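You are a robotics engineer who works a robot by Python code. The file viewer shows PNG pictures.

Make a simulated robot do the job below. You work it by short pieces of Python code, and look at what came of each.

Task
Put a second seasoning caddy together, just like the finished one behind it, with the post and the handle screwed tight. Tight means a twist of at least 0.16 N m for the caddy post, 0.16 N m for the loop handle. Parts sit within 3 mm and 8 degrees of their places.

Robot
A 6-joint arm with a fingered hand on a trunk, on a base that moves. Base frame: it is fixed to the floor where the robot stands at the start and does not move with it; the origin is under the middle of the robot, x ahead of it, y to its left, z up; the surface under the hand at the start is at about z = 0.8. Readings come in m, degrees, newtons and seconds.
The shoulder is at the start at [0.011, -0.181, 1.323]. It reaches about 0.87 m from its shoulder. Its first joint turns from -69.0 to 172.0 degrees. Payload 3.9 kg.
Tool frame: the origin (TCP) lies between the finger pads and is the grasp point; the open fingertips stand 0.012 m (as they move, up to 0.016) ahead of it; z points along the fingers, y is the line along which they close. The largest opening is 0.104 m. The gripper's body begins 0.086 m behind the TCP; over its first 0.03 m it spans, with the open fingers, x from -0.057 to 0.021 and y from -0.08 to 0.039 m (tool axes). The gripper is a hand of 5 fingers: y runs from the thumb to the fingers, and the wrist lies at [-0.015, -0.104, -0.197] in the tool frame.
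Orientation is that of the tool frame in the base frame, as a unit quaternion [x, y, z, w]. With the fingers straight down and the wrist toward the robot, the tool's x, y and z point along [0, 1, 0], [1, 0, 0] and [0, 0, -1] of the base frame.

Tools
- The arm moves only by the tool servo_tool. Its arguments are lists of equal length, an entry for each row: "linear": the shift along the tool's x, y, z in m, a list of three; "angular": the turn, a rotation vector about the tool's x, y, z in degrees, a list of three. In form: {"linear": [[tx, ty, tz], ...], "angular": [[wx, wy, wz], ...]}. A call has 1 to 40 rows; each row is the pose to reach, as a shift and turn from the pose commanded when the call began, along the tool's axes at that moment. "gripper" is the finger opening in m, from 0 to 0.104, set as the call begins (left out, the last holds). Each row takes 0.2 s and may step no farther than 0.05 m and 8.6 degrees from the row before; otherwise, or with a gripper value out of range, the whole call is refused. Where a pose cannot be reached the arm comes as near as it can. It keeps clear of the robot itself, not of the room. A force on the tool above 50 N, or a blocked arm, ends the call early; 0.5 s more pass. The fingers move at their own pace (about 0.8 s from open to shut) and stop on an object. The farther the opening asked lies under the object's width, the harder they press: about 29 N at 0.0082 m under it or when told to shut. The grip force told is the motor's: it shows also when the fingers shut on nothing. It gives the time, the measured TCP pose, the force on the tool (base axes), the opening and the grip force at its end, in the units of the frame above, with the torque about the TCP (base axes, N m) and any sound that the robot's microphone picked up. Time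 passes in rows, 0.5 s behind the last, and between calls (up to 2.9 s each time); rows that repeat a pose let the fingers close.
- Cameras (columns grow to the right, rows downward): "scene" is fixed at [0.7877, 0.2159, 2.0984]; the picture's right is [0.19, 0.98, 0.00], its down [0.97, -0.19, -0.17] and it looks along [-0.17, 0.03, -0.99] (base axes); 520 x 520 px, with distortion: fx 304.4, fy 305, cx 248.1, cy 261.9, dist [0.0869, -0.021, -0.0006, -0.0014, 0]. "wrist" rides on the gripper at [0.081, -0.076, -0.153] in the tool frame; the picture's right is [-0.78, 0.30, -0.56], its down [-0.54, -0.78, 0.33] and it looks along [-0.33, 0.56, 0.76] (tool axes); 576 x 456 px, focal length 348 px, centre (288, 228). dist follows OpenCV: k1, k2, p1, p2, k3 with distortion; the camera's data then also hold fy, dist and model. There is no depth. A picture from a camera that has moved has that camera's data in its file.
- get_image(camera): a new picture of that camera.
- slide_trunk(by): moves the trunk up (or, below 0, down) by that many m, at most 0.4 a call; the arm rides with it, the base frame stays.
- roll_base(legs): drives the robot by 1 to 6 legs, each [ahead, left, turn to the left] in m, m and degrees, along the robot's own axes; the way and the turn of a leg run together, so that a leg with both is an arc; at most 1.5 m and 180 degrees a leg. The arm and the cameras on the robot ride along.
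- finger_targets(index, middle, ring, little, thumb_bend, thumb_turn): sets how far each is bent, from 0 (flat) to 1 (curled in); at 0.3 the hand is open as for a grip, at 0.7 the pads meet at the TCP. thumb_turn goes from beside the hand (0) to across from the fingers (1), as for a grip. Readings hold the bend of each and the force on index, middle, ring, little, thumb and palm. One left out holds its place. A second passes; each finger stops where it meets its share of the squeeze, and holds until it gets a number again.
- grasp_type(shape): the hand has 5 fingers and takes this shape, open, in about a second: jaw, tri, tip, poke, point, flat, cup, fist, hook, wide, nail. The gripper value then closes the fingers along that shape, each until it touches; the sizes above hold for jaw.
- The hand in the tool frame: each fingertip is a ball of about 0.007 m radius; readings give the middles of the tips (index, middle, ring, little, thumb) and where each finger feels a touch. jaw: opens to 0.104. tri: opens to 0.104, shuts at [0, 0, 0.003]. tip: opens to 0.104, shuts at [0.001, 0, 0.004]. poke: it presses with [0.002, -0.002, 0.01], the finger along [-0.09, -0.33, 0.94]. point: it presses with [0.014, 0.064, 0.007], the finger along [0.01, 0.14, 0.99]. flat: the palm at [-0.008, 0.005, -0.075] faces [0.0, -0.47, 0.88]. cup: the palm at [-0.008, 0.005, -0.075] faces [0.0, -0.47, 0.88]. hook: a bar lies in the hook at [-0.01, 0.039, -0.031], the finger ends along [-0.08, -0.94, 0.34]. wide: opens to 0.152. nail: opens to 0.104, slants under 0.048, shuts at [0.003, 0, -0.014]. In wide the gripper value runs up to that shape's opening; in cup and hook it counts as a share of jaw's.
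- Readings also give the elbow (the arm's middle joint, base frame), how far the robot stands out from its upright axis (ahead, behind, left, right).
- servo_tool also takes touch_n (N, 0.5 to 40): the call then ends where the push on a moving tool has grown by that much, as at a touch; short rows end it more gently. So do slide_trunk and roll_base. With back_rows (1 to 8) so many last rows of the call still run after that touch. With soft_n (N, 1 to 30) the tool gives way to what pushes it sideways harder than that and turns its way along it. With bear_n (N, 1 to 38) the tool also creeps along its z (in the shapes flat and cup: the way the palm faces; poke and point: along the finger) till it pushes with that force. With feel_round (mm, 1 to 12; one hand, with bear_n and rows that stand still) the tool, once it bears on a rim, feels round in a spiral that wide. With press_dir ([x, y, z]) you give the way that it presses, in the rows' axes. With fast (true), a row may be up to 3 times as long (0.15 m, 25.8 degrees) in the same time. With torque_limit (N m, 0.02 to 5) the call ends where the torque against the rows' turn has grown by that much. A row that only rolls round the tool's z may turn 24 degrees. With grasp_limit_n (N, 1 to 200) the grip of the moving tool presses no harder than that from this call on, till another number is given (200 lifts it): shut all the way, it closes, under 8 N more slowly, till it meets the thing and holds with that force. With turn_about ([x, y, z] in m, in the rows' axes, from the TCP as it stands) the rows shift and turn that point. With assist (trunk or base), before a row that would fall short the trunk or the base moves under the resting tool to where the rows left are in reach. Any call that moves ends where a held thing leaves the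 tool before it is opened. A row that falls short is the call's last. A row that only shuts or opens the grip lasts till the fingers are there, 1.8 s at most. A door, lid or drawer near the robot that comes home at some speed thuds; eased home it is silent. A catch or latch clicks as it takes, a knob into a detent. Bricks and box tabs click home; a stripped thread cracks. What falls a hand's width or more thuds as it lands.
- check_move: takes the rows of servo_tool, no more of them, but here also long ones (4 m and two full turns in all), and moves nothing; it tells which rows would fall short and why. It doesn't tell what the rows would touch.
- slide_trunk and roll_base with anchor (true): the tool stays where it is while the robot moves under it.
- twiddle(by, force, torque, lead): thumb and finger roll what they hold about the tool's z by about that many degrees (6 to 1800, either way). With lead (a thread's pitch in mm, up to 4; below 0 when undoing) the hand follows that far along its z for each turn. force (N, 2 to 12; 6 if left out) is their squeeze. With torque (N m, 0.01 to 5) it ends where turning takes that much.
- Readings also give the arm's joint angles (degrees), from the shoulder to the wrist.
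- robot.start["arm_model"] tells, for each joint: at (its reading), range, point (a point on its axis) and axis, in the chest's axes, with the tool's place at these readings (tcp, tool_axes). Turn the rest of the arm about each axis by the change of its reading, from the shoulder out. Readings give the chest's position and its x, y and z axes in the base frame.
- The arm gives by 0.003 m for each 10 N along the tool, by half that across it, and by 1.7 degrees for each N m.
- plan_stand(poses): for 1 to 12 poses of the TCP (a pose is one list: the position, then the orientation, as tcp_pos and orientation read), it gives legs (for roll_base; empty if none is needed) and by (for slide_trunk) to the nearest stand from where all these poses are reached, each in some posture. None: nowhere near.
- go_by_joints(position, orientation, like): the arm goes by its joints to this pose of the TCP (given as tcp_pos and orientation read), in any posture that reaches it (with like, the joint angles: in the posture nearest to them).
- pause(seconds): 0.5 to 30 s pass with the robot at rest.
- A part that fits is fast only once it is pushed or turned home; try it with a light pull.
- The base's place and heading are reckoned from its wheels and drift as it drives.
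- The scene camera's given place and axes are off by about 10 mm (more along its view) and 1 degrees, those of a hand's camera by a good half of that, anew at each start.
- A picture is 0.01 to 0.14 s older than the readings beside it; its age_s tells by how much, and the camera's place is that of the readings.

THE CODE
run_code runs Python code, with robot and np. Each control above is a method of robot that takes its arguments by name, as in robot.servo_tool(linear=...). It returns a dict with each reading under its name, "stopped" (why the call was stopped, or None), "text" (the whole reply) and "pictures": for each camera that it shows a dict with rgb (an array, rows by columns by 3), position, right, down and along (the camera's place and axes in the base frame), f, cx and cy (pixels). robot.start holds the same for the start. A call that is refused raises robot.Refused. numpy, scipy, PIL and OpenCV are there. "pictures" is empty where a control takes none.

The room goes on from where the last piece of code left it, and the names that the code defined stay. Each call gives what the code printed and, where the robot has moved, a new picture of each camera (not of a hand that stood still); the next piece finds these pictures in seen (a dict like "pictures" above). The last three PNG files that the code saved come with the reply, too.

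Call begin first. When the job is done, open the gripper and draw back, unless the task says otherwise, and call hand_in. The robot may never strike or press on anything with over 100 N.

Request:
begin()

```text
The code runs in /workdir/runs/start0.
clock: 0.0
tcp_pos: [0.3833, -0.2335, 0.9391]
orientation: [0.707, 0.707, 0.001, 0.0]
contact_force: [-0.2, 0.1, 0.5]
moment: [-0.04, 0.0, 0.0]
gripper_width: 0.1034
grip_force: 0.1
shape: jaw
bend: [0.3, 0.3, 0.3, 0.3, 0.3, 0.97]
finger forces: [0.0, 0.1, 0.1, 0.0, 0.1, 0.0]
fingertips: [[0.006, 0.0579, 0.0023], [-0.0117, 0.0596, 0.0043], [-0.0282, 0.0585, 0.0], [-0.0437, 0.0566, -0.0189], [-0.0005, -0.0589, 0.0016]]
joint angles: [-4.6, 39.4, 0.0, 123.1, -150.9, 75.9, -159.1]
elbow: [0.0184, -0.3937, 1.0664]
trunk travel left (down, up): [-0.425, 0.032]
robot x, y, heading: [-0.0014, -0.0001, 0.0]
stands out: [0.46, 0.284, 0.284, 0.471]
chest position: [-0.0293, -0.0039, 1.322]
chest axes: [[1.0, 0.0, -0.0034], [0.0, 1.0, 0.003], [0.0034, -0.003, 1.0]]
at 0 s; pictures: scene, wrist
```

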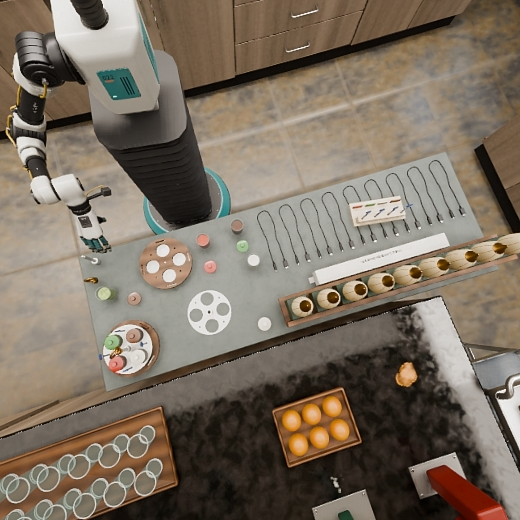

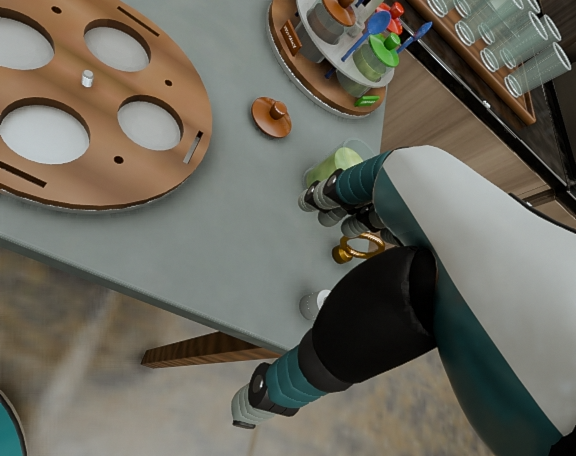

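```python
import numpy as np, cv2
from PIL import Image
print(robot.start.keys())
for k,v in robot.start.items():
    if k not in ('pictures','text'): print(k, v)
for c,p in robot.start['pictures'].items():
    print(c, {k:(v if k!='rgb' else v.shape) for k,v in p.items()})
im=robot.start['pictures']['scene']['rgb']
Image.fromarray(im[200:400,70:290]).resize((1320,1200),Image.LANCZOS).save('a.png')
im=robot.start['pictures']['wrist']['rgb']
Image.fromarray(im).resize((1440,1140),Image.LANCZOS).save('b.png')
im=robot.start['pictures']['scene']['rgb']
Image.fromarray(im[140:340,250:520]).resize((1350,1000),Image.LANCZOS).save('c.png')
```

```text
dict_keys(['stopped', 'text', 'clock', 'tcp_pos', 'orientation', 'contact_force', 'moment', 'gripper_width', 'grip_force', 'shape', 'bend', 'finger forces', 'fingertips', 'joint angles', 'elbow', 'trunk travel left (down, up)', 'robot x, y, heading', 'stands out', 'chest position', 'chest axes', 'pictures', 'arm_model'])
stopped None
clock 0.0
tcp_pos [0.3833, -0.2335, 0.9391]
orientation [0.707, 0.707, 0.001, 0.0]
contact_force [-0.2, 0.1, 0.5]
moment [-0.04, 0.0, 0.0]
gripper_width 0.1034
grip_force 0.1
shape jaw
bend [0.3, 0.3, 0.3, 0.3, 0.3, 0.97]
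finger forces [0.0, 0.1, 0.1, 0.0, 0.1, 0.0]
fingertips [[0.006, 0.0579, 0.0023], [-0.0117, 0.0596, 0.0043], [-0.0282, 0.0585, 0.0], [-0.0437, 0.0566, -0.0189], [-0.0005, -0.0589, 0.0016]]
joint angles [-4.6, 39.4, 0.0, 123.1, -150.9, 75.9, -159.1]
elbow [0.0184, -0.3937, 1.0664]
trunk travel left (down, up) [-0.425, 0.032]
robot x, y, heading [-0.0014, -0.0001, 0.0]
stands out [0.46, 0.284, 0.284, 0.471]
chest position [-0.0293, -0.0039, 1.322]
chest axes [[1.0, 0.0, -0.0034], [0.0, 1.0, 0.003], [0.0034, -0.003, 1.0]]
arm_model {'at': [-4.61, 39.38, 0.0, 123.12, -150.91, 75.94, -159.1], 'range': [[-66.0, 170.0], [-23.0, 147.0], [0.0, 0.0], [2.0, 144.0], [-164.0, 164.0], [-115.0, 115.0], [-172.0, 172.0]], 'point': [[0.0401, -0.1076, 0.0014], [0.0401, -0.1773, 0.0016], [0.0339, -0.2405, -0.0747], [0.0492, -0.3881, -0.2551], [0.1482, -0.3703, -0.2415], [0.3097, -0.241, -0.1824], [0.343, -0.2412, -0.2263]], 'axis': [[0.0, -1.0, 0.003], [-0.9968, 0.0003, 0.0805], [0.0, 0.0, 0.0], [0.051, -0.7711, 0.6347], [0.8688, 0.3477, 0.3526], [-0.2841, 0.9331, -0.2203], [0.6045, -0.004, -0.7966]], 'slides': [False, False, False, False, False, False, False], 'tcp': [0.4148, -0.227, -0.3794], 'tool_axes': [[0.0, 1.0, -0.005], [1.0, 0.0, 0.0034], [0.0034, -0.005, -1.0]]}
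scene {'position': array([0.7877, 0.2159, 2.0984]), 'right': array([0.1914, 0.9815, 0.    ]), 'down': array([ 0.967 , -0.1886, -0.1712]), 'along': array([-0.168 ,  0.0328, -0.9852]), 'f': 304.4, 'cx': 248.1, 'cy': 261.9, 'fy': 305.0, 'dist': array([ 0.0869, -0.021 , -0.0006, -0.0014,  0.    ]), 'model': 'radial', 'age_s': 0.089, 'rgb': (520, 520, 3)}
wrist {'position': array([ 0.3078, -0.1516,  1.092 ]), 'right': array([ 0.2961, -0.7773,  0.5551]), 'down': array([-0.7762, -0.5345, -0.3344]), 'along': array([ 0.5567, -0.3319, -0.7615]), 'f': 348.3, 'cx': 288.0, 'cy': 228.0, 'age_s': 0.1, 'rgb': (456, 576, 3)}
at 0 s; pictures: a.png, b.png, c.png
```

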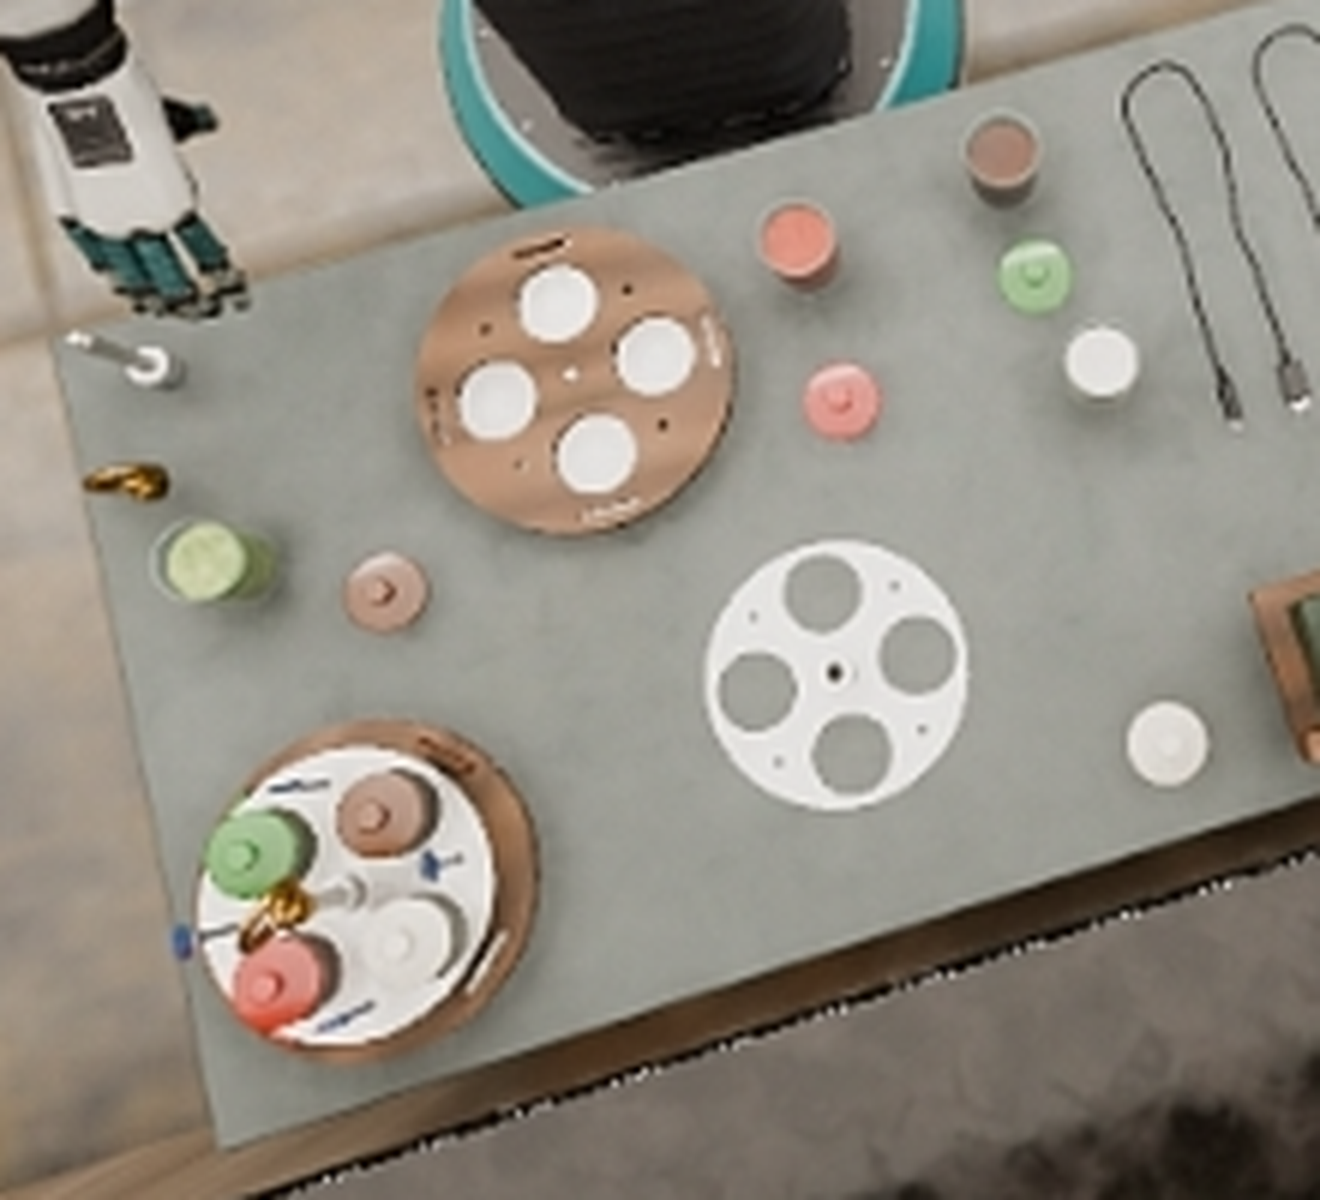

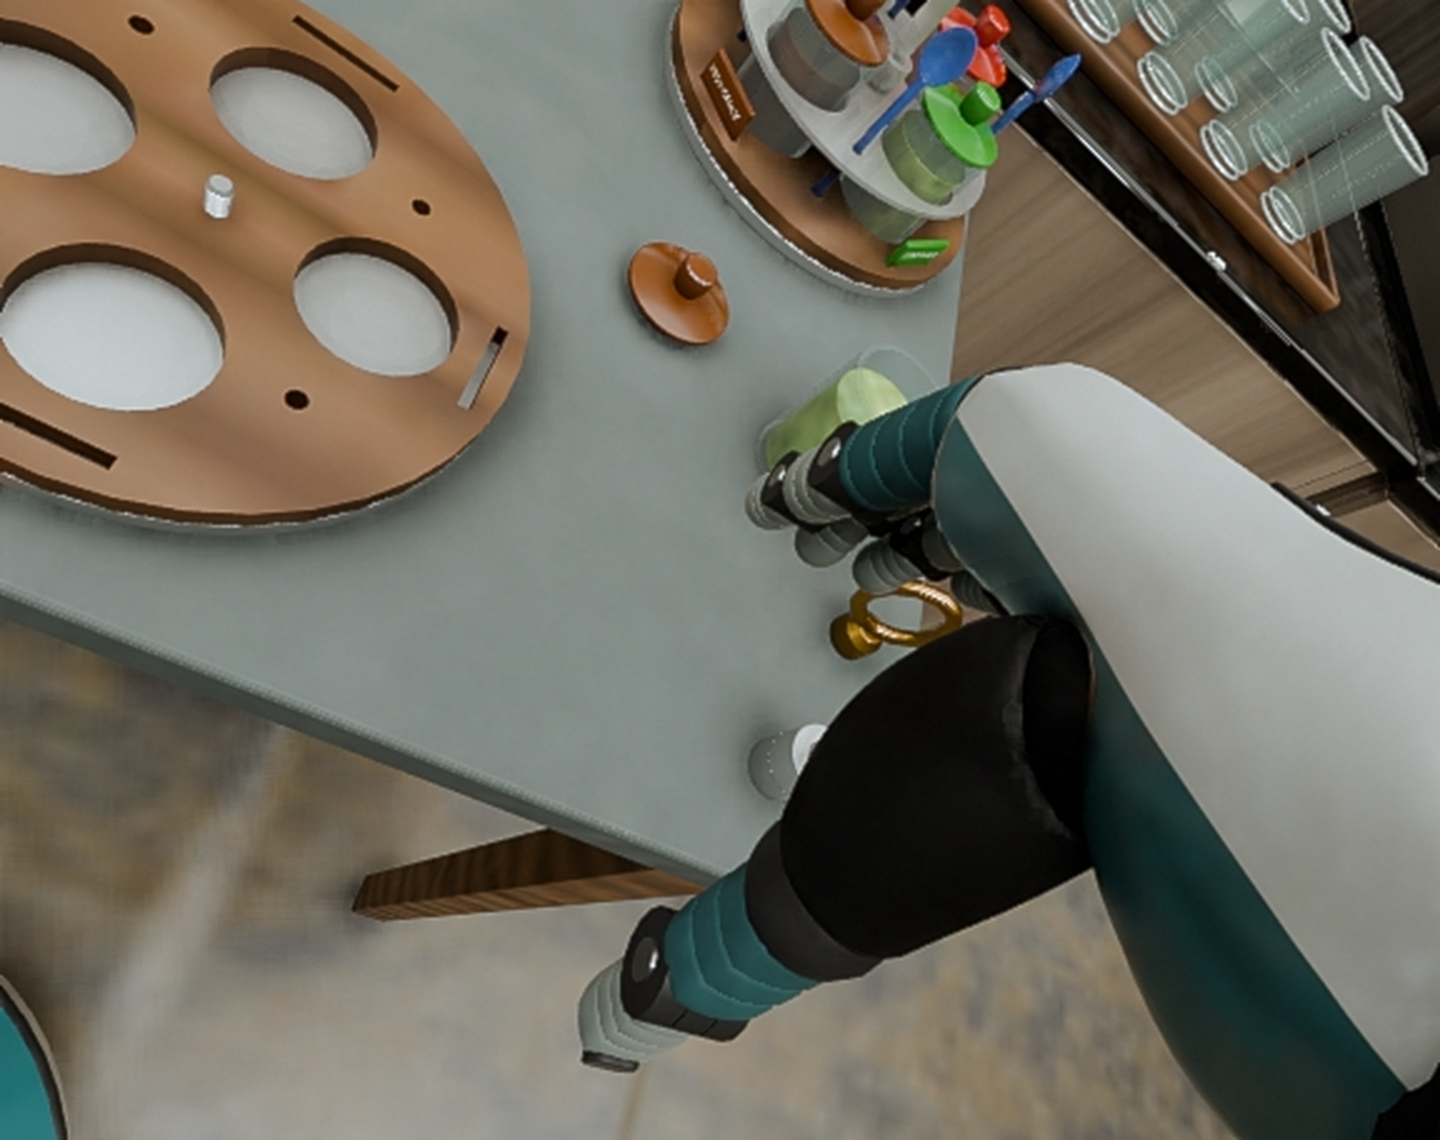

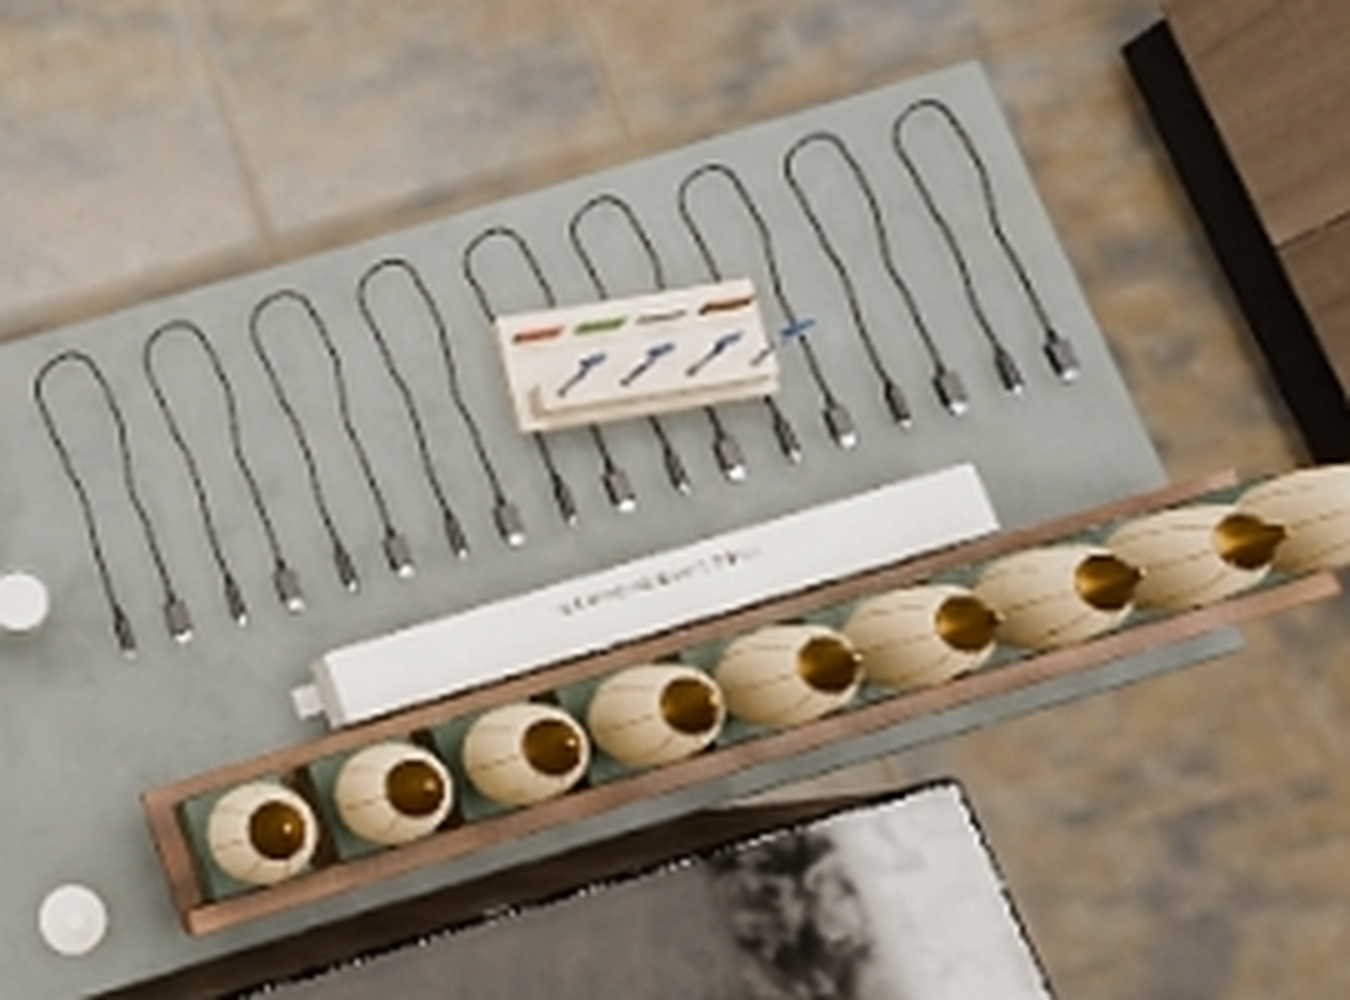

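```python
import time, pickle
from scipy.spatial.transform import Rotation as Rot
np.set_printoptions(precision=4, suppress=True, linewidth=160)
def ray(p,u,v):
    f=p['f']; fy=p.get('fy',f)
    if p.get('dist') is not None:
        K=np.array([[f,0,p['cx']],[0,fy,p['cy']],[0,0,1]])
        xy=cv2.undistortPoints(np.array([[[u,v]]],float),K,np.array(p['dist'],float))[0,0]
    else: xy=np.array([(u-p['cx'])/f,(v-p['cy'])/fy])
    d=np.array(p['right'])*xy[0]+np.array(p['down'])*xy[1]+np.array(p['along'])
    return np.array(p['position'],float), d/np.linalg.norm(d)
def onz(p,u,v,z):
    o,d=ray(p,u,v); return o+d*(z-o[2])/d[2]
def proj(p,P):
    P=np.atleast_2d(P)-np.array(p['position'])
    x=P@np.array(p['right']);y=P@np.array(p['down']);z=P@np.array(p['along'])
    x=x/z;y=y/z
    if p.get('dist') is not None:
        k1,k2,p1,p2,k3=p['dist']; r2=x*x+y*y; rad=1+k1*r2+k2*r2**2+k3*r2**3
        x,y=x*rad+2*p1*x*y+p2*(r2+2*x*x), y*rad+p1*(r2+2*y*y)+2*p2*x*y
    return np.stack([p['cx']+p['f']*x,p['cy']+p.get('fy',p['f'])*y],1)
S0=robot.start['pictures']['scene']; W0=robot.start['pictures']['wrist']
def A(x,y): return 70+x/6-0.5, 200+y/6-0.5
def C(x,y): return 250+x/5-0.5, 140+y/5-0.5
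for n,(uv,z) in dict(base=(A(575,378),.815),post=(A(160,368),.8),handle=(A(150,483),.8),gjar=(A(245,565),.8),blid=(A(388,592),.8),rjar=(A(797,240),.85),rlid=(A(842,400),.8),bjar=(A(1002,152),.85),glid=(A(1035,275),.8),wjar=(A(1102,362),.85),wlid=(A(1168,743),.8),plate=(A(836,675),.8),model=(A(368,890),.815),rack=(C(640,350),.82),rackL=(C(497,317),.82),rackR=(C(750,281),.82),c0=(A(50,335),.8),c1=(A(220,1148),.8),c2=(C(978,62),.8),lamp=(C(275,830),.95),crate=(C(145,795),.85)).items():
    print(n,onz(S0,*uv,z))
for n,(uv,z) in dict(stud=((219/2.5,210/2.5),.815),post=((780/2.5,765/2.5),.8),handle=((850/2.5,640/2.5),.8),blid=((678/2.5,295/2.5),.805)).items():
    print(n,onz(W0,*uv,z))
```

```text
base [ 0.5042 -0.0869  0.815 ]
post [ 0.4387 -0.3724  0.8   ]
handle [ 0.5187 -0.3878  0.8   ]
gjar [ 0.5883 -0.3311  0.8   ]
blid [ 0.6261 -0.2382  0.8   ]
rjar [0.4444 0.0869 0.85  ]
rlid [0.553  0.0936 0.8   ]
bjar [0.409  0.2397 0.85  ]
glid [0.4892 0.247  0.8   ]
wjar [0.5703 0.2799 0.85  ]
wlid [0.8338 0.2753 0.8   ]
plate [0.7437 0.0568 0.8   ]
model [ 0.8216 -0.2691  0.815 ]
rack [0.4518 0.8518 0.82  ]
rackL [0.3982 0.7399 0.82  ]
rackR [0.4104 0.9582 0.82  ]
c0 [ 0.4009 -0.4431  0.8   ]
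c1 [ 0.9629 -0.3848  0.8   ]
c2 [0.2487 1.2134 0.8   ]
lamp [0.7934 0.4288 0.95  ]
crate [0.7467 0.3501 0.85  ]
stud [ 0.5156 -0.0528  0.815 ]
post [ 0.4553 -0.3364  0.8   ]
handle [ 0.5307 -0.3548  0.8   ]
blid [ 0.6389 -0.2044  0.805 ]
at 0 s; pictures: none, as the robot has not moved
```

```python
R0=np.array([[0,1,0],[1,0,0],[0,0,-1.]]).T
def Rz(a): return Rot.from_euler('z',a,degrees=True).as_matrix()
def Rx(a): return Rot.from_euler('x',a,degrees=True).as_matrix()
def Ry(a): return Rot.from_euler('y',a,degrees=True).as_matrix()
def RY(a): return Rz(a)@R0
last=dict(robot.start)
def upd(r):
    global last
    last=r
    return r
def pose(r=None):
    r=r or last
    return np.array(r['tcp_pos'],float), Rot.from_quat(r['orientation']).as_matrix()
def show(r=None,full=False):
    r=r or last
    P,R=pose(r)
    e=Rot.from_matrix(R@R0.T).as_euler('xyz',degrees=True)
    print('t',r['clock'],'P',P,'rpy',e.round(1),'F',r['contact_force'],'M',r['moment'],'w',r['gripper_width'],'g',r['grip_force'],'stop',r['stopped'])
    if full: print(r['text'])
def rows_to(P,R,step=0.035,astep=7,P0=None,Ra=None,n=None):
    if P0 is None: P0,Ra=pose()
    d=Ra.T@(np.array(P)-P0); w=Rot.from_matrix(Ra.T@R).as_rotvec(degrees=True)
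    if n is None: n=max(1,int(np.ceil(np.linalg.norm(d)/step)),int(np.ceil(np.linalg.norm(w)/astep)))
    return [(d*(i+1)/n).tolist() for i in range(n)],[(w*(i+1)/n).tolist() for i in range(n)]
def go(P,R=None,step=0.035,astep=7,hold=0,**kw):
    if R is None: R=pose()[1]
    L,Aa=rows_to(P,R,step,astep)
    if len(L)+hold>40:
        L,Aa=rows_to(P,R,n=40-hold)
    L+= [L[-1]]*hold; Aa+=[Aa[-1]]*hold
    r=upd(robot.servo_tool(linear=L,angular=Aa,**kw))
    if r['stopped']: print('STOPPED',r['stopped'])
    return r
def chk(P,R,P0=None,Ra=None):
    L,Aa=rows_to(P,R,0.05,10,P0,Ra)
    r=robot.check_move(linear=L,angular=Aa); return r['text']
views=[]
def snap(name=None,scale=2.5,cam='wrist',crop=None):
    r=robot.get_image(camera=cam)
    p=r['pictures'][cam]; p=dict(p)
    src=r if 'tcp_pos' in r else last
    p['tcp']=pose(src); p['joints']=src.get('joint angles'); p['base']=src.get('robot x, y, heading'); p['cam']=cam
    views.append(p); i=len(views)-1
    if name:
        im=p['rgb']
        if crop: im=im[crop[1]:crop[3],crop[0]:crop[2]]
        Image.fromarray(im).resize((int(im.shape[1]*scale),int(im.shape[0]*scale)),Image.LANCZOS).save(name)
    print('view',i)
    return p
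P,R=pose()
r=go(P+[0,0,0.14],R0); show(full=True)
r=robot.get_image(camera='wrist'); print(r.keys(), r['text'])
print(chk([0.70,-0.28,1.08],R0))
```

```text
t 1.9 P [ 0.3871 -0.2319  1.0798] rpy [0.1 0.1 0. ] F [-1.1, -0.3, -0.5] M [0.05, 0.01, 0.04] w 0.1037 g 0.0 stop None
clock: 1.9
tcp_pos: [0.3871, -0.2319, 1.0798]
orientation: [0.707, 0.707, 0.0, -0.001]
contact_force: [-1.1, -0.3, -0.5]
moment: [0.05, 0.01, 0.04]
gripper_width: 0.1037
grip_force: 0.0
shape: jaw
bend: [0.3, 0.3, 0.3, 0.3, 0.3, 0.97]
finger forces: [0.1, 0.0, 0.0, 0.1, 0.0, 0.0]
fingertips: [[0.006, 0.0579, 0.0023], [-0.0117, 0.0596, 0.0043], [-0.0282, 0.0585, 0.0], [-0.0437, 0.0566, -0.0189], [-0.0005, -0.0589, 0.0016]]
joint angles: [15.5, 48.3, 0.0, 131.1, -135.6, 97.4, -150.4]
elbow: [0.0989, -0.4296, 1.1194]
joints allow a turn about the tool's z of: [20.0, -20.0]
trunk travel left (down, up): [-0.425, 0.032]
robot x, y, heading: [-0.0014, -0.0001, 0.0]
stands out: [0.463, 0.284, 0.284, 0.512]
chest position: [-0.0289, -0.004, 1.322]
chest axes: [[1.0, 0.0, -0.0038], [0.0, 1.0, 0.0031], [0.0038, -0.0031, 1.0]]
dict_keys(['stopped', 'text', 'taken', 'pictures']) taken
would fall short: row 4, 5, 6, 7 (row 4: joint 6 at its end (1 is at the shoulder); short by 0.044 m and 0.0 degrees; another posture of the arm reaches the last pose; with assist the robot looks for a place from which the rows are in reach)
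fingertips at the last pose, as now bent (base frame): [[0.756, -0.273, 1.077], [0.757, -0.29, 1.076], [0.757, -0.307, 1.081], [0.755, -0.322, 1.1], [0.639, -0.279, 1.078]]
at 2 s; pictures: scene, wrist
```

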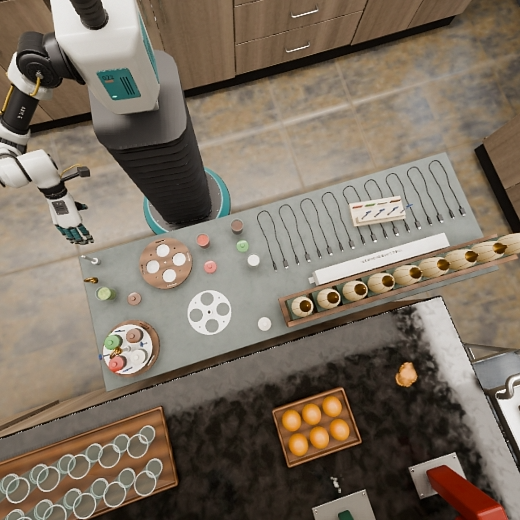

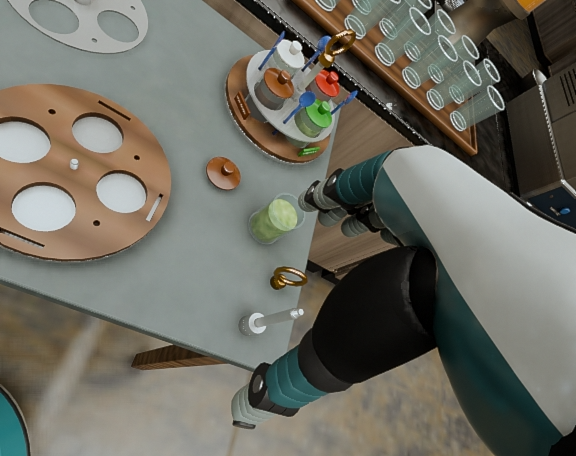

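```python
AM=robot.start['arm_model']
q0=np.array(AM['at']); JR=np.array(AM['range']); JP=np.array(AM['point']); JA=np.array(AM['axis'])
T0p=np.array(AM['tcp']); T0R=np.array(AM['tool_axes']).T
u,s,vt=np.linalg.svd(T0R); T0R=u@vt
act=[0,1,3,4,5,6]
def fk(q,full=False):
    R=np.eye(3); t=np.zeros(3); pts=[];axs=[]
    for i in range(7):
        pts.append(R@JP[i]+t); axs.append(R@JA[i])
        if i==2: continue
        a=JA[i]/np.linalg.norm(JA[i]); Ri=Rot.from_rotvec(a*np.radians(q[i]-q0[i])).as_matrix()
        t=R@(JP[i]-Ri@JP[i])+t; R=R@Ri
    if full: return R@T0p+t,R@T0R,np.array(pts),np.array(axs)
    return R@T0p+t,R@T0R
def chest(r=None):
    r=r or last
    return np.array(r['chest position']),np.array(r['chest axes']).T
def ik(P,R,q,ch=None,iters=60):
    cp,cR=ch or chest()
    Pc=cR.T@(np.array(P)-cp); Rc=cR.T@R; q=np.array(q,float)
    for it in range(iters):
        p,r,pts,axs=fk(q,True)
        e=np.r_[Pc-p,0.3*Rot.from_matrix(Rc@r.T).as_rotvec()]
        if np.linalg.norm(e)<1e-4: break
        J=np.array([np.r_[np.cross(axs[i],p-pts[i]),0.3*axs[i]] for i in act]).T
        dq=np.linalg.solve(J.T@J+1e-4*np.eye(6),J.T@e)
        m=np.abs(dq).max()
        if m>0.3: dq*=0.3/m
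        q[act]+=np.degrees(dq); q=np.clip(q,JR[:,0],JR[:,1])
    return q,np.linalg.norm(e)
def margin(q): return min(min(q[i]-JR[i,0],JR[i,1]-q[i]) for i in act)
cp,cR=chest(); p,r_=fk(last['joint angles']); print(cp+cR@p,pose()[0])
qn=last['joint angles']
for z in (0.83,0.9,1.0,1.08):
  for P in ([0.515,-0.055],[0.45,-0.34],[0.83,-0.24],[0.75,0.09],[0.42,0.27],[0.7,-0.28]):
    out=[]
    for yaw in (-60,-30,0,30,60,90):
        q,e=ik(P+[z],RY(yaw),qn); out.append('%d:%s'%(yaw,'%.0f'%margin(q) if e<1e-3 else '--'))
    print(z,P,out)
im=seen['wrist']['rgb']
Image.fromarray(im[10:350,180:400]).resize((880,1360),Image.LANCZOS).save('a.png')
```

```text
[ 0.3859 -0.2279  1.0814] [ 0.3871 -0.2319  1.0798]
0.83 [0.515, -0.055] ['-60:--', '-30:--', '0:--', '30:--', '60:--', '90:--']
0.83 [0.45, -0.34] ['-60:--', '-30:--', '0:--', '30:--', '60:--', '90:--']
0.83 [0.83, -0.24] ['-60:--', '-30:--', '0:--', '30:--', '60:--', '90:--']
0.83 [0.75, 0.09] ['-60:--', '-30:--', '0:--', '30:--', '60:--', '90:--']
0.83 [0.42, 0.27] ['-60:--', '-30:--', '0:--', '30:--', '60:--', '90:--']
0.83 [0.7, -0.28] ['-60:--', '-30:--', '0:--', '30:--', '60:--', '90:--']
0.9 [0.515, -0.055] ['-60:--', '-30:--', '0:--', '30:--', '60:--', '90:--']
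0.9 [0.45, -0.34] ['-60:--', '-30:1', '0:--', '30:--', '60:--', '90:--']
0.9 [0.83, -0.24] ['-60:--', '-30:--', '0:--', '30:--', '60:--', '90:--']
0.9 [0.75, 0.09] ['-60:--', '-30:--', '0:--', '30:--', '60:--', '90:--']
0.9 [0.42, 0.27] ['-60:--', '-30:--', '0:--', '30:--', '60:--', '90:--']
0.9 [0.7, -0.28] ['-60:--', '-30:--', '0:--', '30:--', '60:--', '90:--']
1.0 [0.515, -0.055] ['-60:--', '-30:--', '0:--', '30:--', '60:--', '90:--']
1.0 [0.45, -0.34] ['-60:--', '-30:10', '0:5', '30:--', '60:--', '90:--']
1.0 [0.83, -0.24] ['-60:--', '-30:--', '0:--', '30:--', '60:--', '90:--']
1.0 [0.75, 0.09] ['-60:--', '-30:--', '0:--', '30:--', '60:--', '90:--']
1.0 [0.42, 0.27] ['-60:--', '-30:--', '0:--', '30:--', '60:--', '90:--']
1.0 [0.7, -0.28] ['-60:--', '-30:--', '0:--', '30:--', '60:--', '90:--']
1.08 [0.515, -0.055] ['-60:--', '-30:--', '0:--', '30:--', '60:--', '90:--']
1.08 [0.45, -0.34] ['-60:--', '-30:15', '0:8', '30:--', '60:--', '90:--']
1.08 [0.83, -0.24] ['-60:--', '-30:--', '0:--', '30:--', '60:--', '90:--']
1.08 [0.75, 0.09] ['-60:--', '-30:--', '0:--', '30:--', '60:--', '90:--']
1.08 [0.42, 0.27] ['-60:--', '-30:--', '0:--', '30:--', '60:--', '90:--']
1.08 [0.7, -0.28] ['-60:--', '-30:--', '0:--', '30:--', '60:--', '90:--']
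at 2 s; pictures: a.png
```

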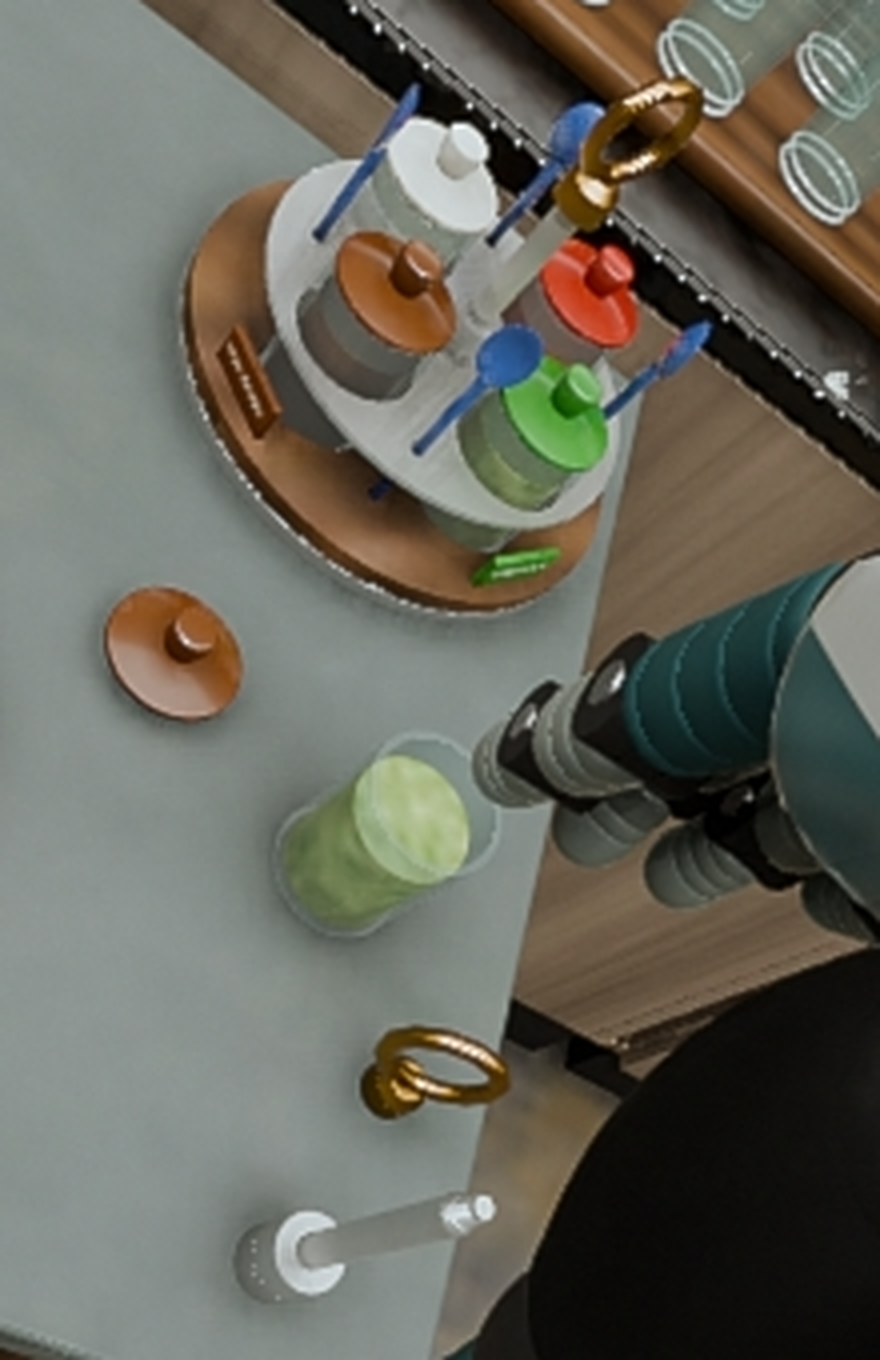

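```python
def _rod(a,t):
    c,s=np.cos(t),np.sin(t); K=np.array([[0,-a[2],a[1]],[a[2],0,-a[0]],[-a[1],a[0],0]])
    return np.eye(3)+s*K+(1-c)*K@K
JAn=[a/np.linalg.norm(a) if np.linalg.norm(a)>0 else a for a in JA]
JK=[np.array([[0,-a[2],a[1]],[a[2],0,-a[0]],[-a[1],a[0],0]]) for a in JAn]; JK2=[k@k for k in JK]; I3=np.eye(3)
def fk(q,full=False):
    R=I3; t=np.zeros(3); pts=np.zeros((7,3));axs=np.zeros((7,3))
    for i in range(7):
        pts[i]=R@JP[i]+t; axs[i]=R@JAn[i]
        if i==2: continue
        th=np.radians(q[i]-q0[i]); Ri=I3+np.sin(th)*JK[i]+(1-np.cos(th))*JK2[i]
        t=R@(JP[i]-Ri@JP[i])+t; R=R@Ri
    if full: return R@T0p+t,R@T0R,pts,axs
    return R@T0p+t,R@T0R
def ik(P,R,q,ch=None,iters=40):
    cp,cR=ch or chest()
    Pc=cR.T@(np.array(P)-cp); Rc=cR.T@R; q=np.array(q,float)
    for it in range(iters):
        p,r,pts,axs=fk(q,True)
        e=np.r_[Pc-p,0.3*cv2.Rodrigues(Rc@r.T)[0].ravel()]
        if np.linalg.norm(e)<1e-4: break
        J=np.vstack([np.cross(axs[act],p-pts[act]).T,0.3*axs[act].T])
        dq=np.linalg.solve(J.T@J+1e-4*np.eye(6),J.T@e)
        m=np.abs(dq).max()
        if m>0.4: dq*=0.4/m
        q[act]+=np.degrees(dq); q=np.clip(q,JR[:,0],JR[:,1])
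    return q,np.linalg.norm(e)
seeds=[np.array([a,b,0,90,c,d,e_]) for (a,b) in ((20,30),) for (c,d,e_) in ((-140,70,-150),(140,70,150),(30,-70,20),(-30,-70,-20),(0,70,0),(90,-60,90),(-90,-60,-90))]
def iks(P,R,ch=None):
    out=[]
    for s in seeds:
        q,e=ik(P,R,s,ch)
        if e<1e-3 and not any(np.abs(q-o).max()<3 for o in out): out.append(q)
    return out
t=time.time()
for dz in (0,-0.1):
 ch=(chest()[0]+[0,0,dz],chest()[1])
 for P in ([0.515,-0.055,0.86],[0.515,-0.055,1.0],[0.45,-0.34,0.9],[0.75,0.09,0.82]):
    print(dz,P)
    for yaw in (-90,-60,-30,0,30,60,90,120):
        print('   ',yaw,[ (q.round(0).astype(int).tolist(),int(margin(q))) for q in iks(P,RY(yaw),ch)])
print(time.time()-t)
```

```text
0 [0.515, -0.055, 0.86]
    -90 [([33, -21, 0, 63, 125, 102, -87], 1)]
    -60 []
    -30 []
    0 []
    30 [([16, -19, 0, 88, -1, -72, -30], 4), ([16, 0, 0, 84, -162, 68, 148], 2)]
    60 [([23, -12, 0, 82, 20, -85, -56], 11), ([24, 3, 0, 70, -145, 76, 116], 19)]
    90 [([34, -8, 0, 67, 30, -96, -81], 14), ([35, 3, 0, 51, -141, 88, 86], 23)]
    120 [([48, -9, 0, 40, 28, -103, -109], 12), ([51, 1, 0, 23, -148, 94, 56], 15)]
0 [0.515, -0.055, 1.0]
    -90 []
    -60 []
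    -30 []
    0 []
    30 [([25, 0, 0, 100, -163, 91, 156], 1)]
    60 [([31, -15, 0, 97, 18, -105, -47], 8), ([31, 4, 0, 86, -145, 96, 129], 19)]
    90 [([40, 3, 0, 69, -139, 106, 101], 8)]
    120 []
0 [0.45, -0.34, 0.9]
    -90 [([18, 1, 0, 86, -37, -101, 82], 14), ([18, 19, 0, 98, 160, 111, -103], 3)]
    -60 [([10, 4, 0, 98, -27, -88, 56], 27)]
    -30 [([4, 38, 0, 104, -163, 76, -141], 0), ([4, 13, 0, 107, -6, -78, 32], 35)]
    0 [([1, 26, 0, 109, 22, -71, 9], 34)]
    30 [([3, 36, 0, 105, 50, -70, -22], 39)]
    60 [([14, 36, 0, 93, 67, -85, -55], 30)]
    90 [([26, 30, 0, 78, 66, -106, -86], 8), ([29, 35, 0, 53, -115, 100, 72], 14)]
    120 [([41, 30, 0, 40, -134, 114, 42], 0)]
0 [0.75, 0.09, 0.82]
    -90 []
    -60 []
    -30 []
    0 []
    30 []
    60 []
    90 []
    120 []
-0.1 [0.515, -0.055, 0.86]
    -90 []
    -60 []
    -30 []
    0 []
    30 [([21, -23, 0, 99, -5, -88, -29], 0), ([21, 0, 0, 97, -163, 85, 154], 1)]
    60 [([28, -14, 0, 94, 18, -100, -49], 9), ([28, 4, 0, 83, -145, 91, 126], 18)]
    90 [([37, -10, 0, 81, 31, -111, -71], 4), ([38, 3, 0, 66, -140, 102, 97], 13)]
    120 [([49, 1, 0, 47, -145, 112, 68], 2)]
-0.1 [0.515, -0.055, 1.0]
    -90 []
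    -60 []
    -30 []
    0 []
    30 [([36, 0, 0, 104, -162, 106, 160], 1)]
    60 [([41, 4, 0, 90, -143, 108, 137], 7)]
    90 []
    120 []
-0.1 [0.45, -0.34, 0.9]
    -90 [([25, 1, 0, 95, -40, -114, 71], 1)]
    -60 [([18, 5, 0, 108, -27, -104, 48], 11)]
    -30 [([11, 47, 0, 113, -154, 89, -138], 9), ([11, 16, 0, 118, -2, -97, 31], 18)]
    0 [([7, 56, 0, 105, -130, 69, -167], 5), ([6, 35, 0, 121, 29, -85, 17], 23)]
    30 [([7, 47, 0, 115, 58, -77, -10], 28)]
    60 [([17, 45, 0, 103, 76, -90, -43], 24), ([-54, 125, 0, 94, 13, 31, 62], 11)]
    90 [([-63, 135, 0, 79, 11, 56, 44], 3), ([30, 36, 0, 89, 77, -113, -72], 1), ([33, 40, 0, 64, -109, 109, 84], 5)]
    120 []
-0.1 [0.75, 0.09, 0.82]
    -90 []
    -60 []
    -30 []
    0 []
    30 []
    60 []
    90 []
    120 []
5.877386808395386
at 2 s; pictures: none, as the robot has not moved
```

```python
qF=np.array([3,36,0,105,50,-70,-22.])
def yawrange(P,ch,mm=4):
    best=None
    for y0 in (30,0,60):
        q,e=ik(P,RY(y0),qF,ch)
        if e<1e-3 and margin(q)>mm: best=(y0,q);break
    if best is None: return None
    lim=[]
    for sg in (-1,1):
        y,q=best
        while abs(y)<200:
            q2,e=ik(P,RY(y+sg*10),q,ch,iters=15)
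            if e>1e-3 or margin(q2)<mm: break
            y+=sg*10;q=q2
        lim.append(y)
    return lim
for dz,z in ((0.03,0.83),(0.03,0.95),(0.03,1.05)):
    ch=(chest()[0]+[0,0,dz],chest()[1])
    print('dz',dz,'z',z)
    for x in (0.3,0.4,0.5,0.6,0.7):
        print(x,['%.1f:%s'%(y,yawrange([x,y,z],ch)) for y in (-0.7,-0.6,-0.5,-0.4,-0.3,-0.2,-0.1,0,0.1)])
```

```text
dz 0.03 z 0.83
0.3 ['-0.7:None', '-0.6:[-170, 50]', '-0.5:[-140, 120]', '-0.4:[-120, 120]', '-0.3:[-120, 110]', '-0.2:[-30, 110]', '-0.1:[40, 100]', '0.0:None', '0.1:None']
0.4 ['-0.7:None', '-0.6:[-120, 20]', '-0.5:[-150, 70]', '-0.4:[-150, 150]', '-0.3:[-130, 110]', '-0.2:[-130, 110]', '-0.1:[20, 110]', '0.0:None', '0.1:None']
0.5 ['-0.7:None', '-0.6:None', '-0.5:[-100, 30]', '-0.4:[-120, 60]', '-0.3:[-130, 90]', '-0.2:[-120, 110]', '-0.1:[0, 120]', '0.0:[60, 110]', '0.1:None']
0.6 ['-0.7:None', '-0.6:None', '-0.5:None', '-0.4:[-60, 10]', '-0.3:[-70, 40]', '-0.2:[-70, 50]', '-0.1:[-50, 60]', '0.0:[30, 60]', '0.1:None']
0.7 ['-0.7:None', '-0.6:None', '-0.5:None', '-0.4:None', '-0.3:None', '-0.2:None', '-0.1:None', '0.0:None', '0.1:None']
dz 0.03 z 0.95
0.3 ['-0.7:[0, 20]', '-0.6:[40, 90]', '-0.5:None', '-0.4:None', '-0.3:[-90, 20]', '-0.2:[0, 0]', '-0.1:[60, 60]', '0.0:None', '0.1:None']
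0.4 ['-0.7:[-120, 0]', '-0.6:[-150, 50]', '-0.5:[-110, 90]', '-0.4:[-100, 90]', '-0.3:[-100, 90]', '-0.2:[-20, 90]', '-0.1:[40, 70]', '0.0:None', '0.1:None']
0.5 ['-0.7:None', '-0.6:[-110, 20]', '-0.5:[-130, 60]', '-0.4:[-120, 100]', '-0.3:[-110, 90]', '-0.2:[-100, 90]', '-0.1:[20, 90]', '0.0:None', '0.1:None']
0.6 ['-0.7:None', '-0.6:None', '-0.5:[-80, 10]', '-0.4:[-100, 40]', '-0.3:[-100, 70]', '-0.2:[-100, 80]', '-0.1:[-10, 90]', '0.0:[50, 90]', '0.1:None']
0.7 ['-0.7:None', '-0.6:None', '-0.5:None', '-0.4:None', '-0.3:[-40, 10]', '-0.2:[-40, 20]', '-0.1:[-30, 30]', '0.0:None', '0.1:None']
dz 0.03 z 1.05
0.3 ['-0.7:None', '-0.6:None', '-0.5:None', '-0.4:None', '-0.3:None', '-0.2:None', '-0.1:None', '0.0:None', '0.1:None']
0.4 ['-0.7:None', '-0.6:[20, 70]', '-0.5:[40, 80]', '-0.4:[50, 90]', '-0.3:[-70, 90]', '-0.2:[-10, 70]', '-0.1:None', '0.0:None', '0.1:None']
0.5 ['-0.7:None', '-0.6:[-120, 30]', '-0.5:[-110, 70]', '-0.4:[-90, 70]', '-0.3:[-80, 70]', '-0.2:[-40, 70]', '-0.1:[30, 60]', '0.0:None', '0.1:None']
0.6 ['-0.7:None', '-0.6:None', '-0.5:[-90, 30]', '-0.4:[-110, 60]', '-0.3:[-120, 80]', '-0.2:[-110, 100]', '-0.1:[10, 100]', '0.0:[60, 100]', '0.1:None']
0.7 ['-0.7:None', '-0.6:None', '-0.5:None', '-0.4:[-50, 0]', '-0.3:[-60, 30]', '-0.2:[-60, 40]', '-0.1:[-40, 50]', '0.0:[20, 40]', '0.1:None']
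at 2 s; pictures: none, as the robot has not moved
```

```python
def quat(R): return Rot.from_matrix(R).as_quat().tolist()
r=upd(robot.slide_trunk(by=0.03)); show()
for P in ([0.42,-0.33,1.10],[0.45,-0.33,1.10],[0.47,-0.33,1.12]):
  for yaw in (0,20,40):
    q,e=ik(P,RY(yaw),qF); print(P,yaw,q.round(0),e,margin(q))
q,e=ik([0.45,-0.33,1.10],RY(20),qF)
try:
    r=upd(robot.go_by_joints(position=[0.45,-0.33,1.10],orientation=quat(RY(20)),like=q.tolist())); show(full=True)
except robot.Refused as ex: print(ex)
```

```text
t 3.0 P [ 0.3851 -0.2307  1.11  ] rpy [ 0.1 -0.1 -0. ] F [0.6, -0.1, 0.8] M [-0.02, 0.01, 0.01] w 0.1037 g 0.0 stop None
[0.42, -0.33, 1.1] 0 [  5.  49.   0. 133.  40. -90.  31.] 6.1877557256481755e-06 11.11758994080617
[0.42, -0.33, 1.1] 20 [ -0.  67.   0. 130.  61. -69.  18.] 3.6418750485555065e-05 14.41722026392236
[0.42, -0.33, 1.1] 40 [  5.  67.   0. 123.  79. -70.  -9.] 6.560142240386529e-06 20.899560483739208
[0.45, -0.33, 1.1] 0 [ 14.  37.   0. 126.  34. -97.  21.] 4.9546693097801337e-05 17.791815403397806
[0.45, -0.33, 1.1] 20 [ 12.  49.   0. 123.  55. -85.   8.] 2.699119973038323e-07 20.706844510927993
[0.45, -0.33, 1.1] 40 [ 16.  52.   0. 117.  71. -85. -13.] 6.461097997092886e-07 27.14137067411039
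[0.47, -0.33, 1.12] 0 [  21.   33.    0.  122.   32. -102.   17.] 1.874228962125946e-07 13.325530403232605
[0.47, -0.33, 1.12] 20 [ 20.  43.   0. 120.  53. -93.   5.] 2.2569318984203814e-06 22.188897802076454
[0.47, -0.33, 1.12] 40 [ 24.  46.   0. 113.  68. -93. -15.] 6.140874725188067e-07 22.365545409926156
t 9.8 P [ 0.4502 -0.3306  1.0994] rpy [ 0.1  0.1 20. ] F [0.3, 0.0, -0.2] M [0.0, 0.01, 0.03] w 0.1037 g 0.0 stop None
clock: 9.8
tcp_pos: [0.4502, -0.3306, 1.0994]
orientation: [0.573, 0.819, 0.0, -0.001]
contact_force: [0.3, 0.0, -0.2]
moment: [0.0, 0.01, 0.03]
gripper_width: 0.1037
grip_force: 0.0
shape: jaw
bend: [0.3, 0.3, 0.3, 0.3, 0.3, 0.97]
finger forces: [0.1, 0.0, 0.0, 0.0, 0.1, 0.0]
fingertips: [[0.006, 0.0579, 0.0023], [-0.0117, 0.0596, 0.0043], [-0.0282, 0.0585, 0.0], [-0.0437, 0.0566, -0.0189], [-0.0005, -0.0589, 0.0016]]
joint angles: [12.9, 47.3, 0.0, 123.5, 53.5, -87.0, 7.5]
elbow: [0.0912, -0.4261, 1.1396]
trunk travel left (down, up): [-0.455, 0.002]
robot x, y, heading: [-0.0014, -0.0001, 0.0]
stands out: [0.528, 0.284, 0.284, 0.507]
chest position: [-0.0294, -0.0032, 1.3511]
chest axes: [[1.0, 0.0, -0.0005], [0.0, 1.0, 0.0034], [0.0005, -0.0034, 1.0]]
at 10 s; pictures: scene, wrist
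```

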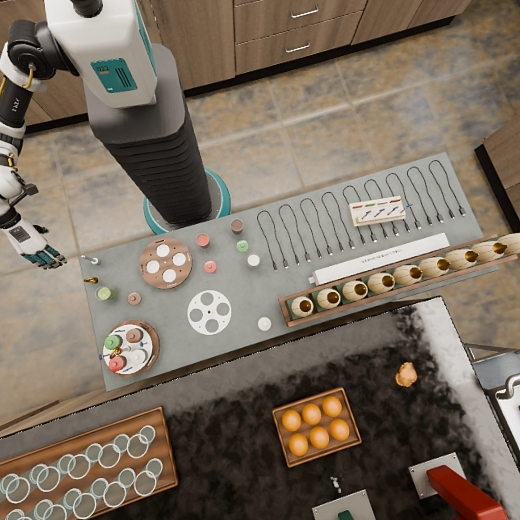

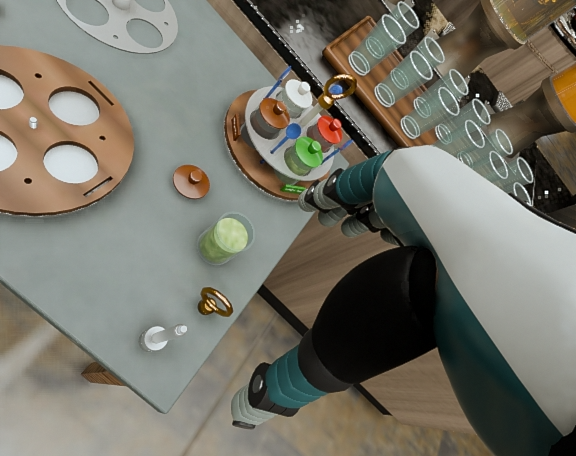

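```python
def snap(name=None,scale=2.5,cam='wrist',crop=None,quiet=False):
    r=robot.get_image(camera=cam)
    p=dict(r['pictures'][cam])
    p['tcp']=pose(last); p['joints']=last.get('joint angles'); p['base']=last.get('robot x, y, heading'); p['cam']=cam
    views.append(p); i=len(views)-1; p['i']=i
    if name:
        im=p['rgb']
        if crop: im=im[crop[1]:crop[3],crop[0]:crop[2]]
        Image.fromarray(im).resize((int(im.shape[1]*scale),int(im.shape[0]*scale)),Image.LANCZOS).save(name)
    if not quiet: print('view',i)
    return p
go([0.60,-0.31,1.05],RY(0),hold=2); show()
p=snap('a.png',4,crop=(130,0,400,260))
P,R=pose(); print('cam in tool',R.T@(p['position']-P), R.T@p['right'],R.T@p['down'],R.T@p['along'])
go([0.47,-0.33,1.08],RY(0)); show()
r=upd(robot.roll_base(legs=[[0,0.28,0]])); show(full=True)
```

```text
t 11.9 P [ 0.6023 -0.3086  1.0484] rpy [-0.1  0.1  0.2] F [-0.2, -0.2, -0.8] M [0.0, 0.0, -0.02] w 0.1037 g 0.0 stop None
view 0
cam in tool [ 0.0802 -0.0778 -0.1529] [-0.7741  0.2964 -0.5593] [-0.5371 -0.7752  0.3326] [-0.335   0.5579  0.7593]
t 13.2 P [ 0.4682 -0.332   1.0805] rpy [ 0.2 -0.2 -0.5] F [0.3, 1.0, -0.6] M [0.0, 0.03, -0.03] w 0.1037 g 0.0 stop None
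t 15.7 P [ 0.4724 -0.0501  1.0823] rpy [ 0.2  0.  -0.3] F [0.7, -0.3, -0.8] M [-0.03, -0.01, -0.01] w 0.1037 g 0.1 stop None
clock: 15.7
tcp_pos: [0.4724, -0.0501, 1.0823]
orientation: [0.709, 0.705, 0.001, -0.001]
contact_force: [0.7, -0.3, -0.8]
moment: [-0.03, -0.01, -0.01]
gripper_width: 0.1037
grip_force: 0.1
shape: jaw
bend: [0.3, 0.3, 0.3, 0.3, 0.3, 0.97]
finger forces: [0.1, 0.0, 0.0, 0.1, 0.0, 0.0]
fingertips: [[0.006, 0.0579, 0.0023], [-0.0117, 0.0596, 0.0043], [-0.0282, 0.0585, 0.0], [-0.0437, 0.0566, -0.0189], [-0.0005, -0.0589, 0.0016]]
joint angles: [16.3, 30.2, 0.0, 121.0, 28.1, -96.4, 15.5]
elbow: [0.1203, -0.0672, 1.0855]
trunk travel left (down, up): [-0.455, 0.002]
robot x, y, heading: [-0.0004, 0.2791, -0.1]
stands out: [0.546, 0.284, 0.284, 0.422]
chest position: [-0.027, 0.2753, 1.3517]
chest axes: [[1.0, 0.0013, -0.0007], [-0.0013, 1.0, 0.0019], [0.0007, -0.0019, 1.0]]
at 16 s; pictures: scene, wrist, a.png
```

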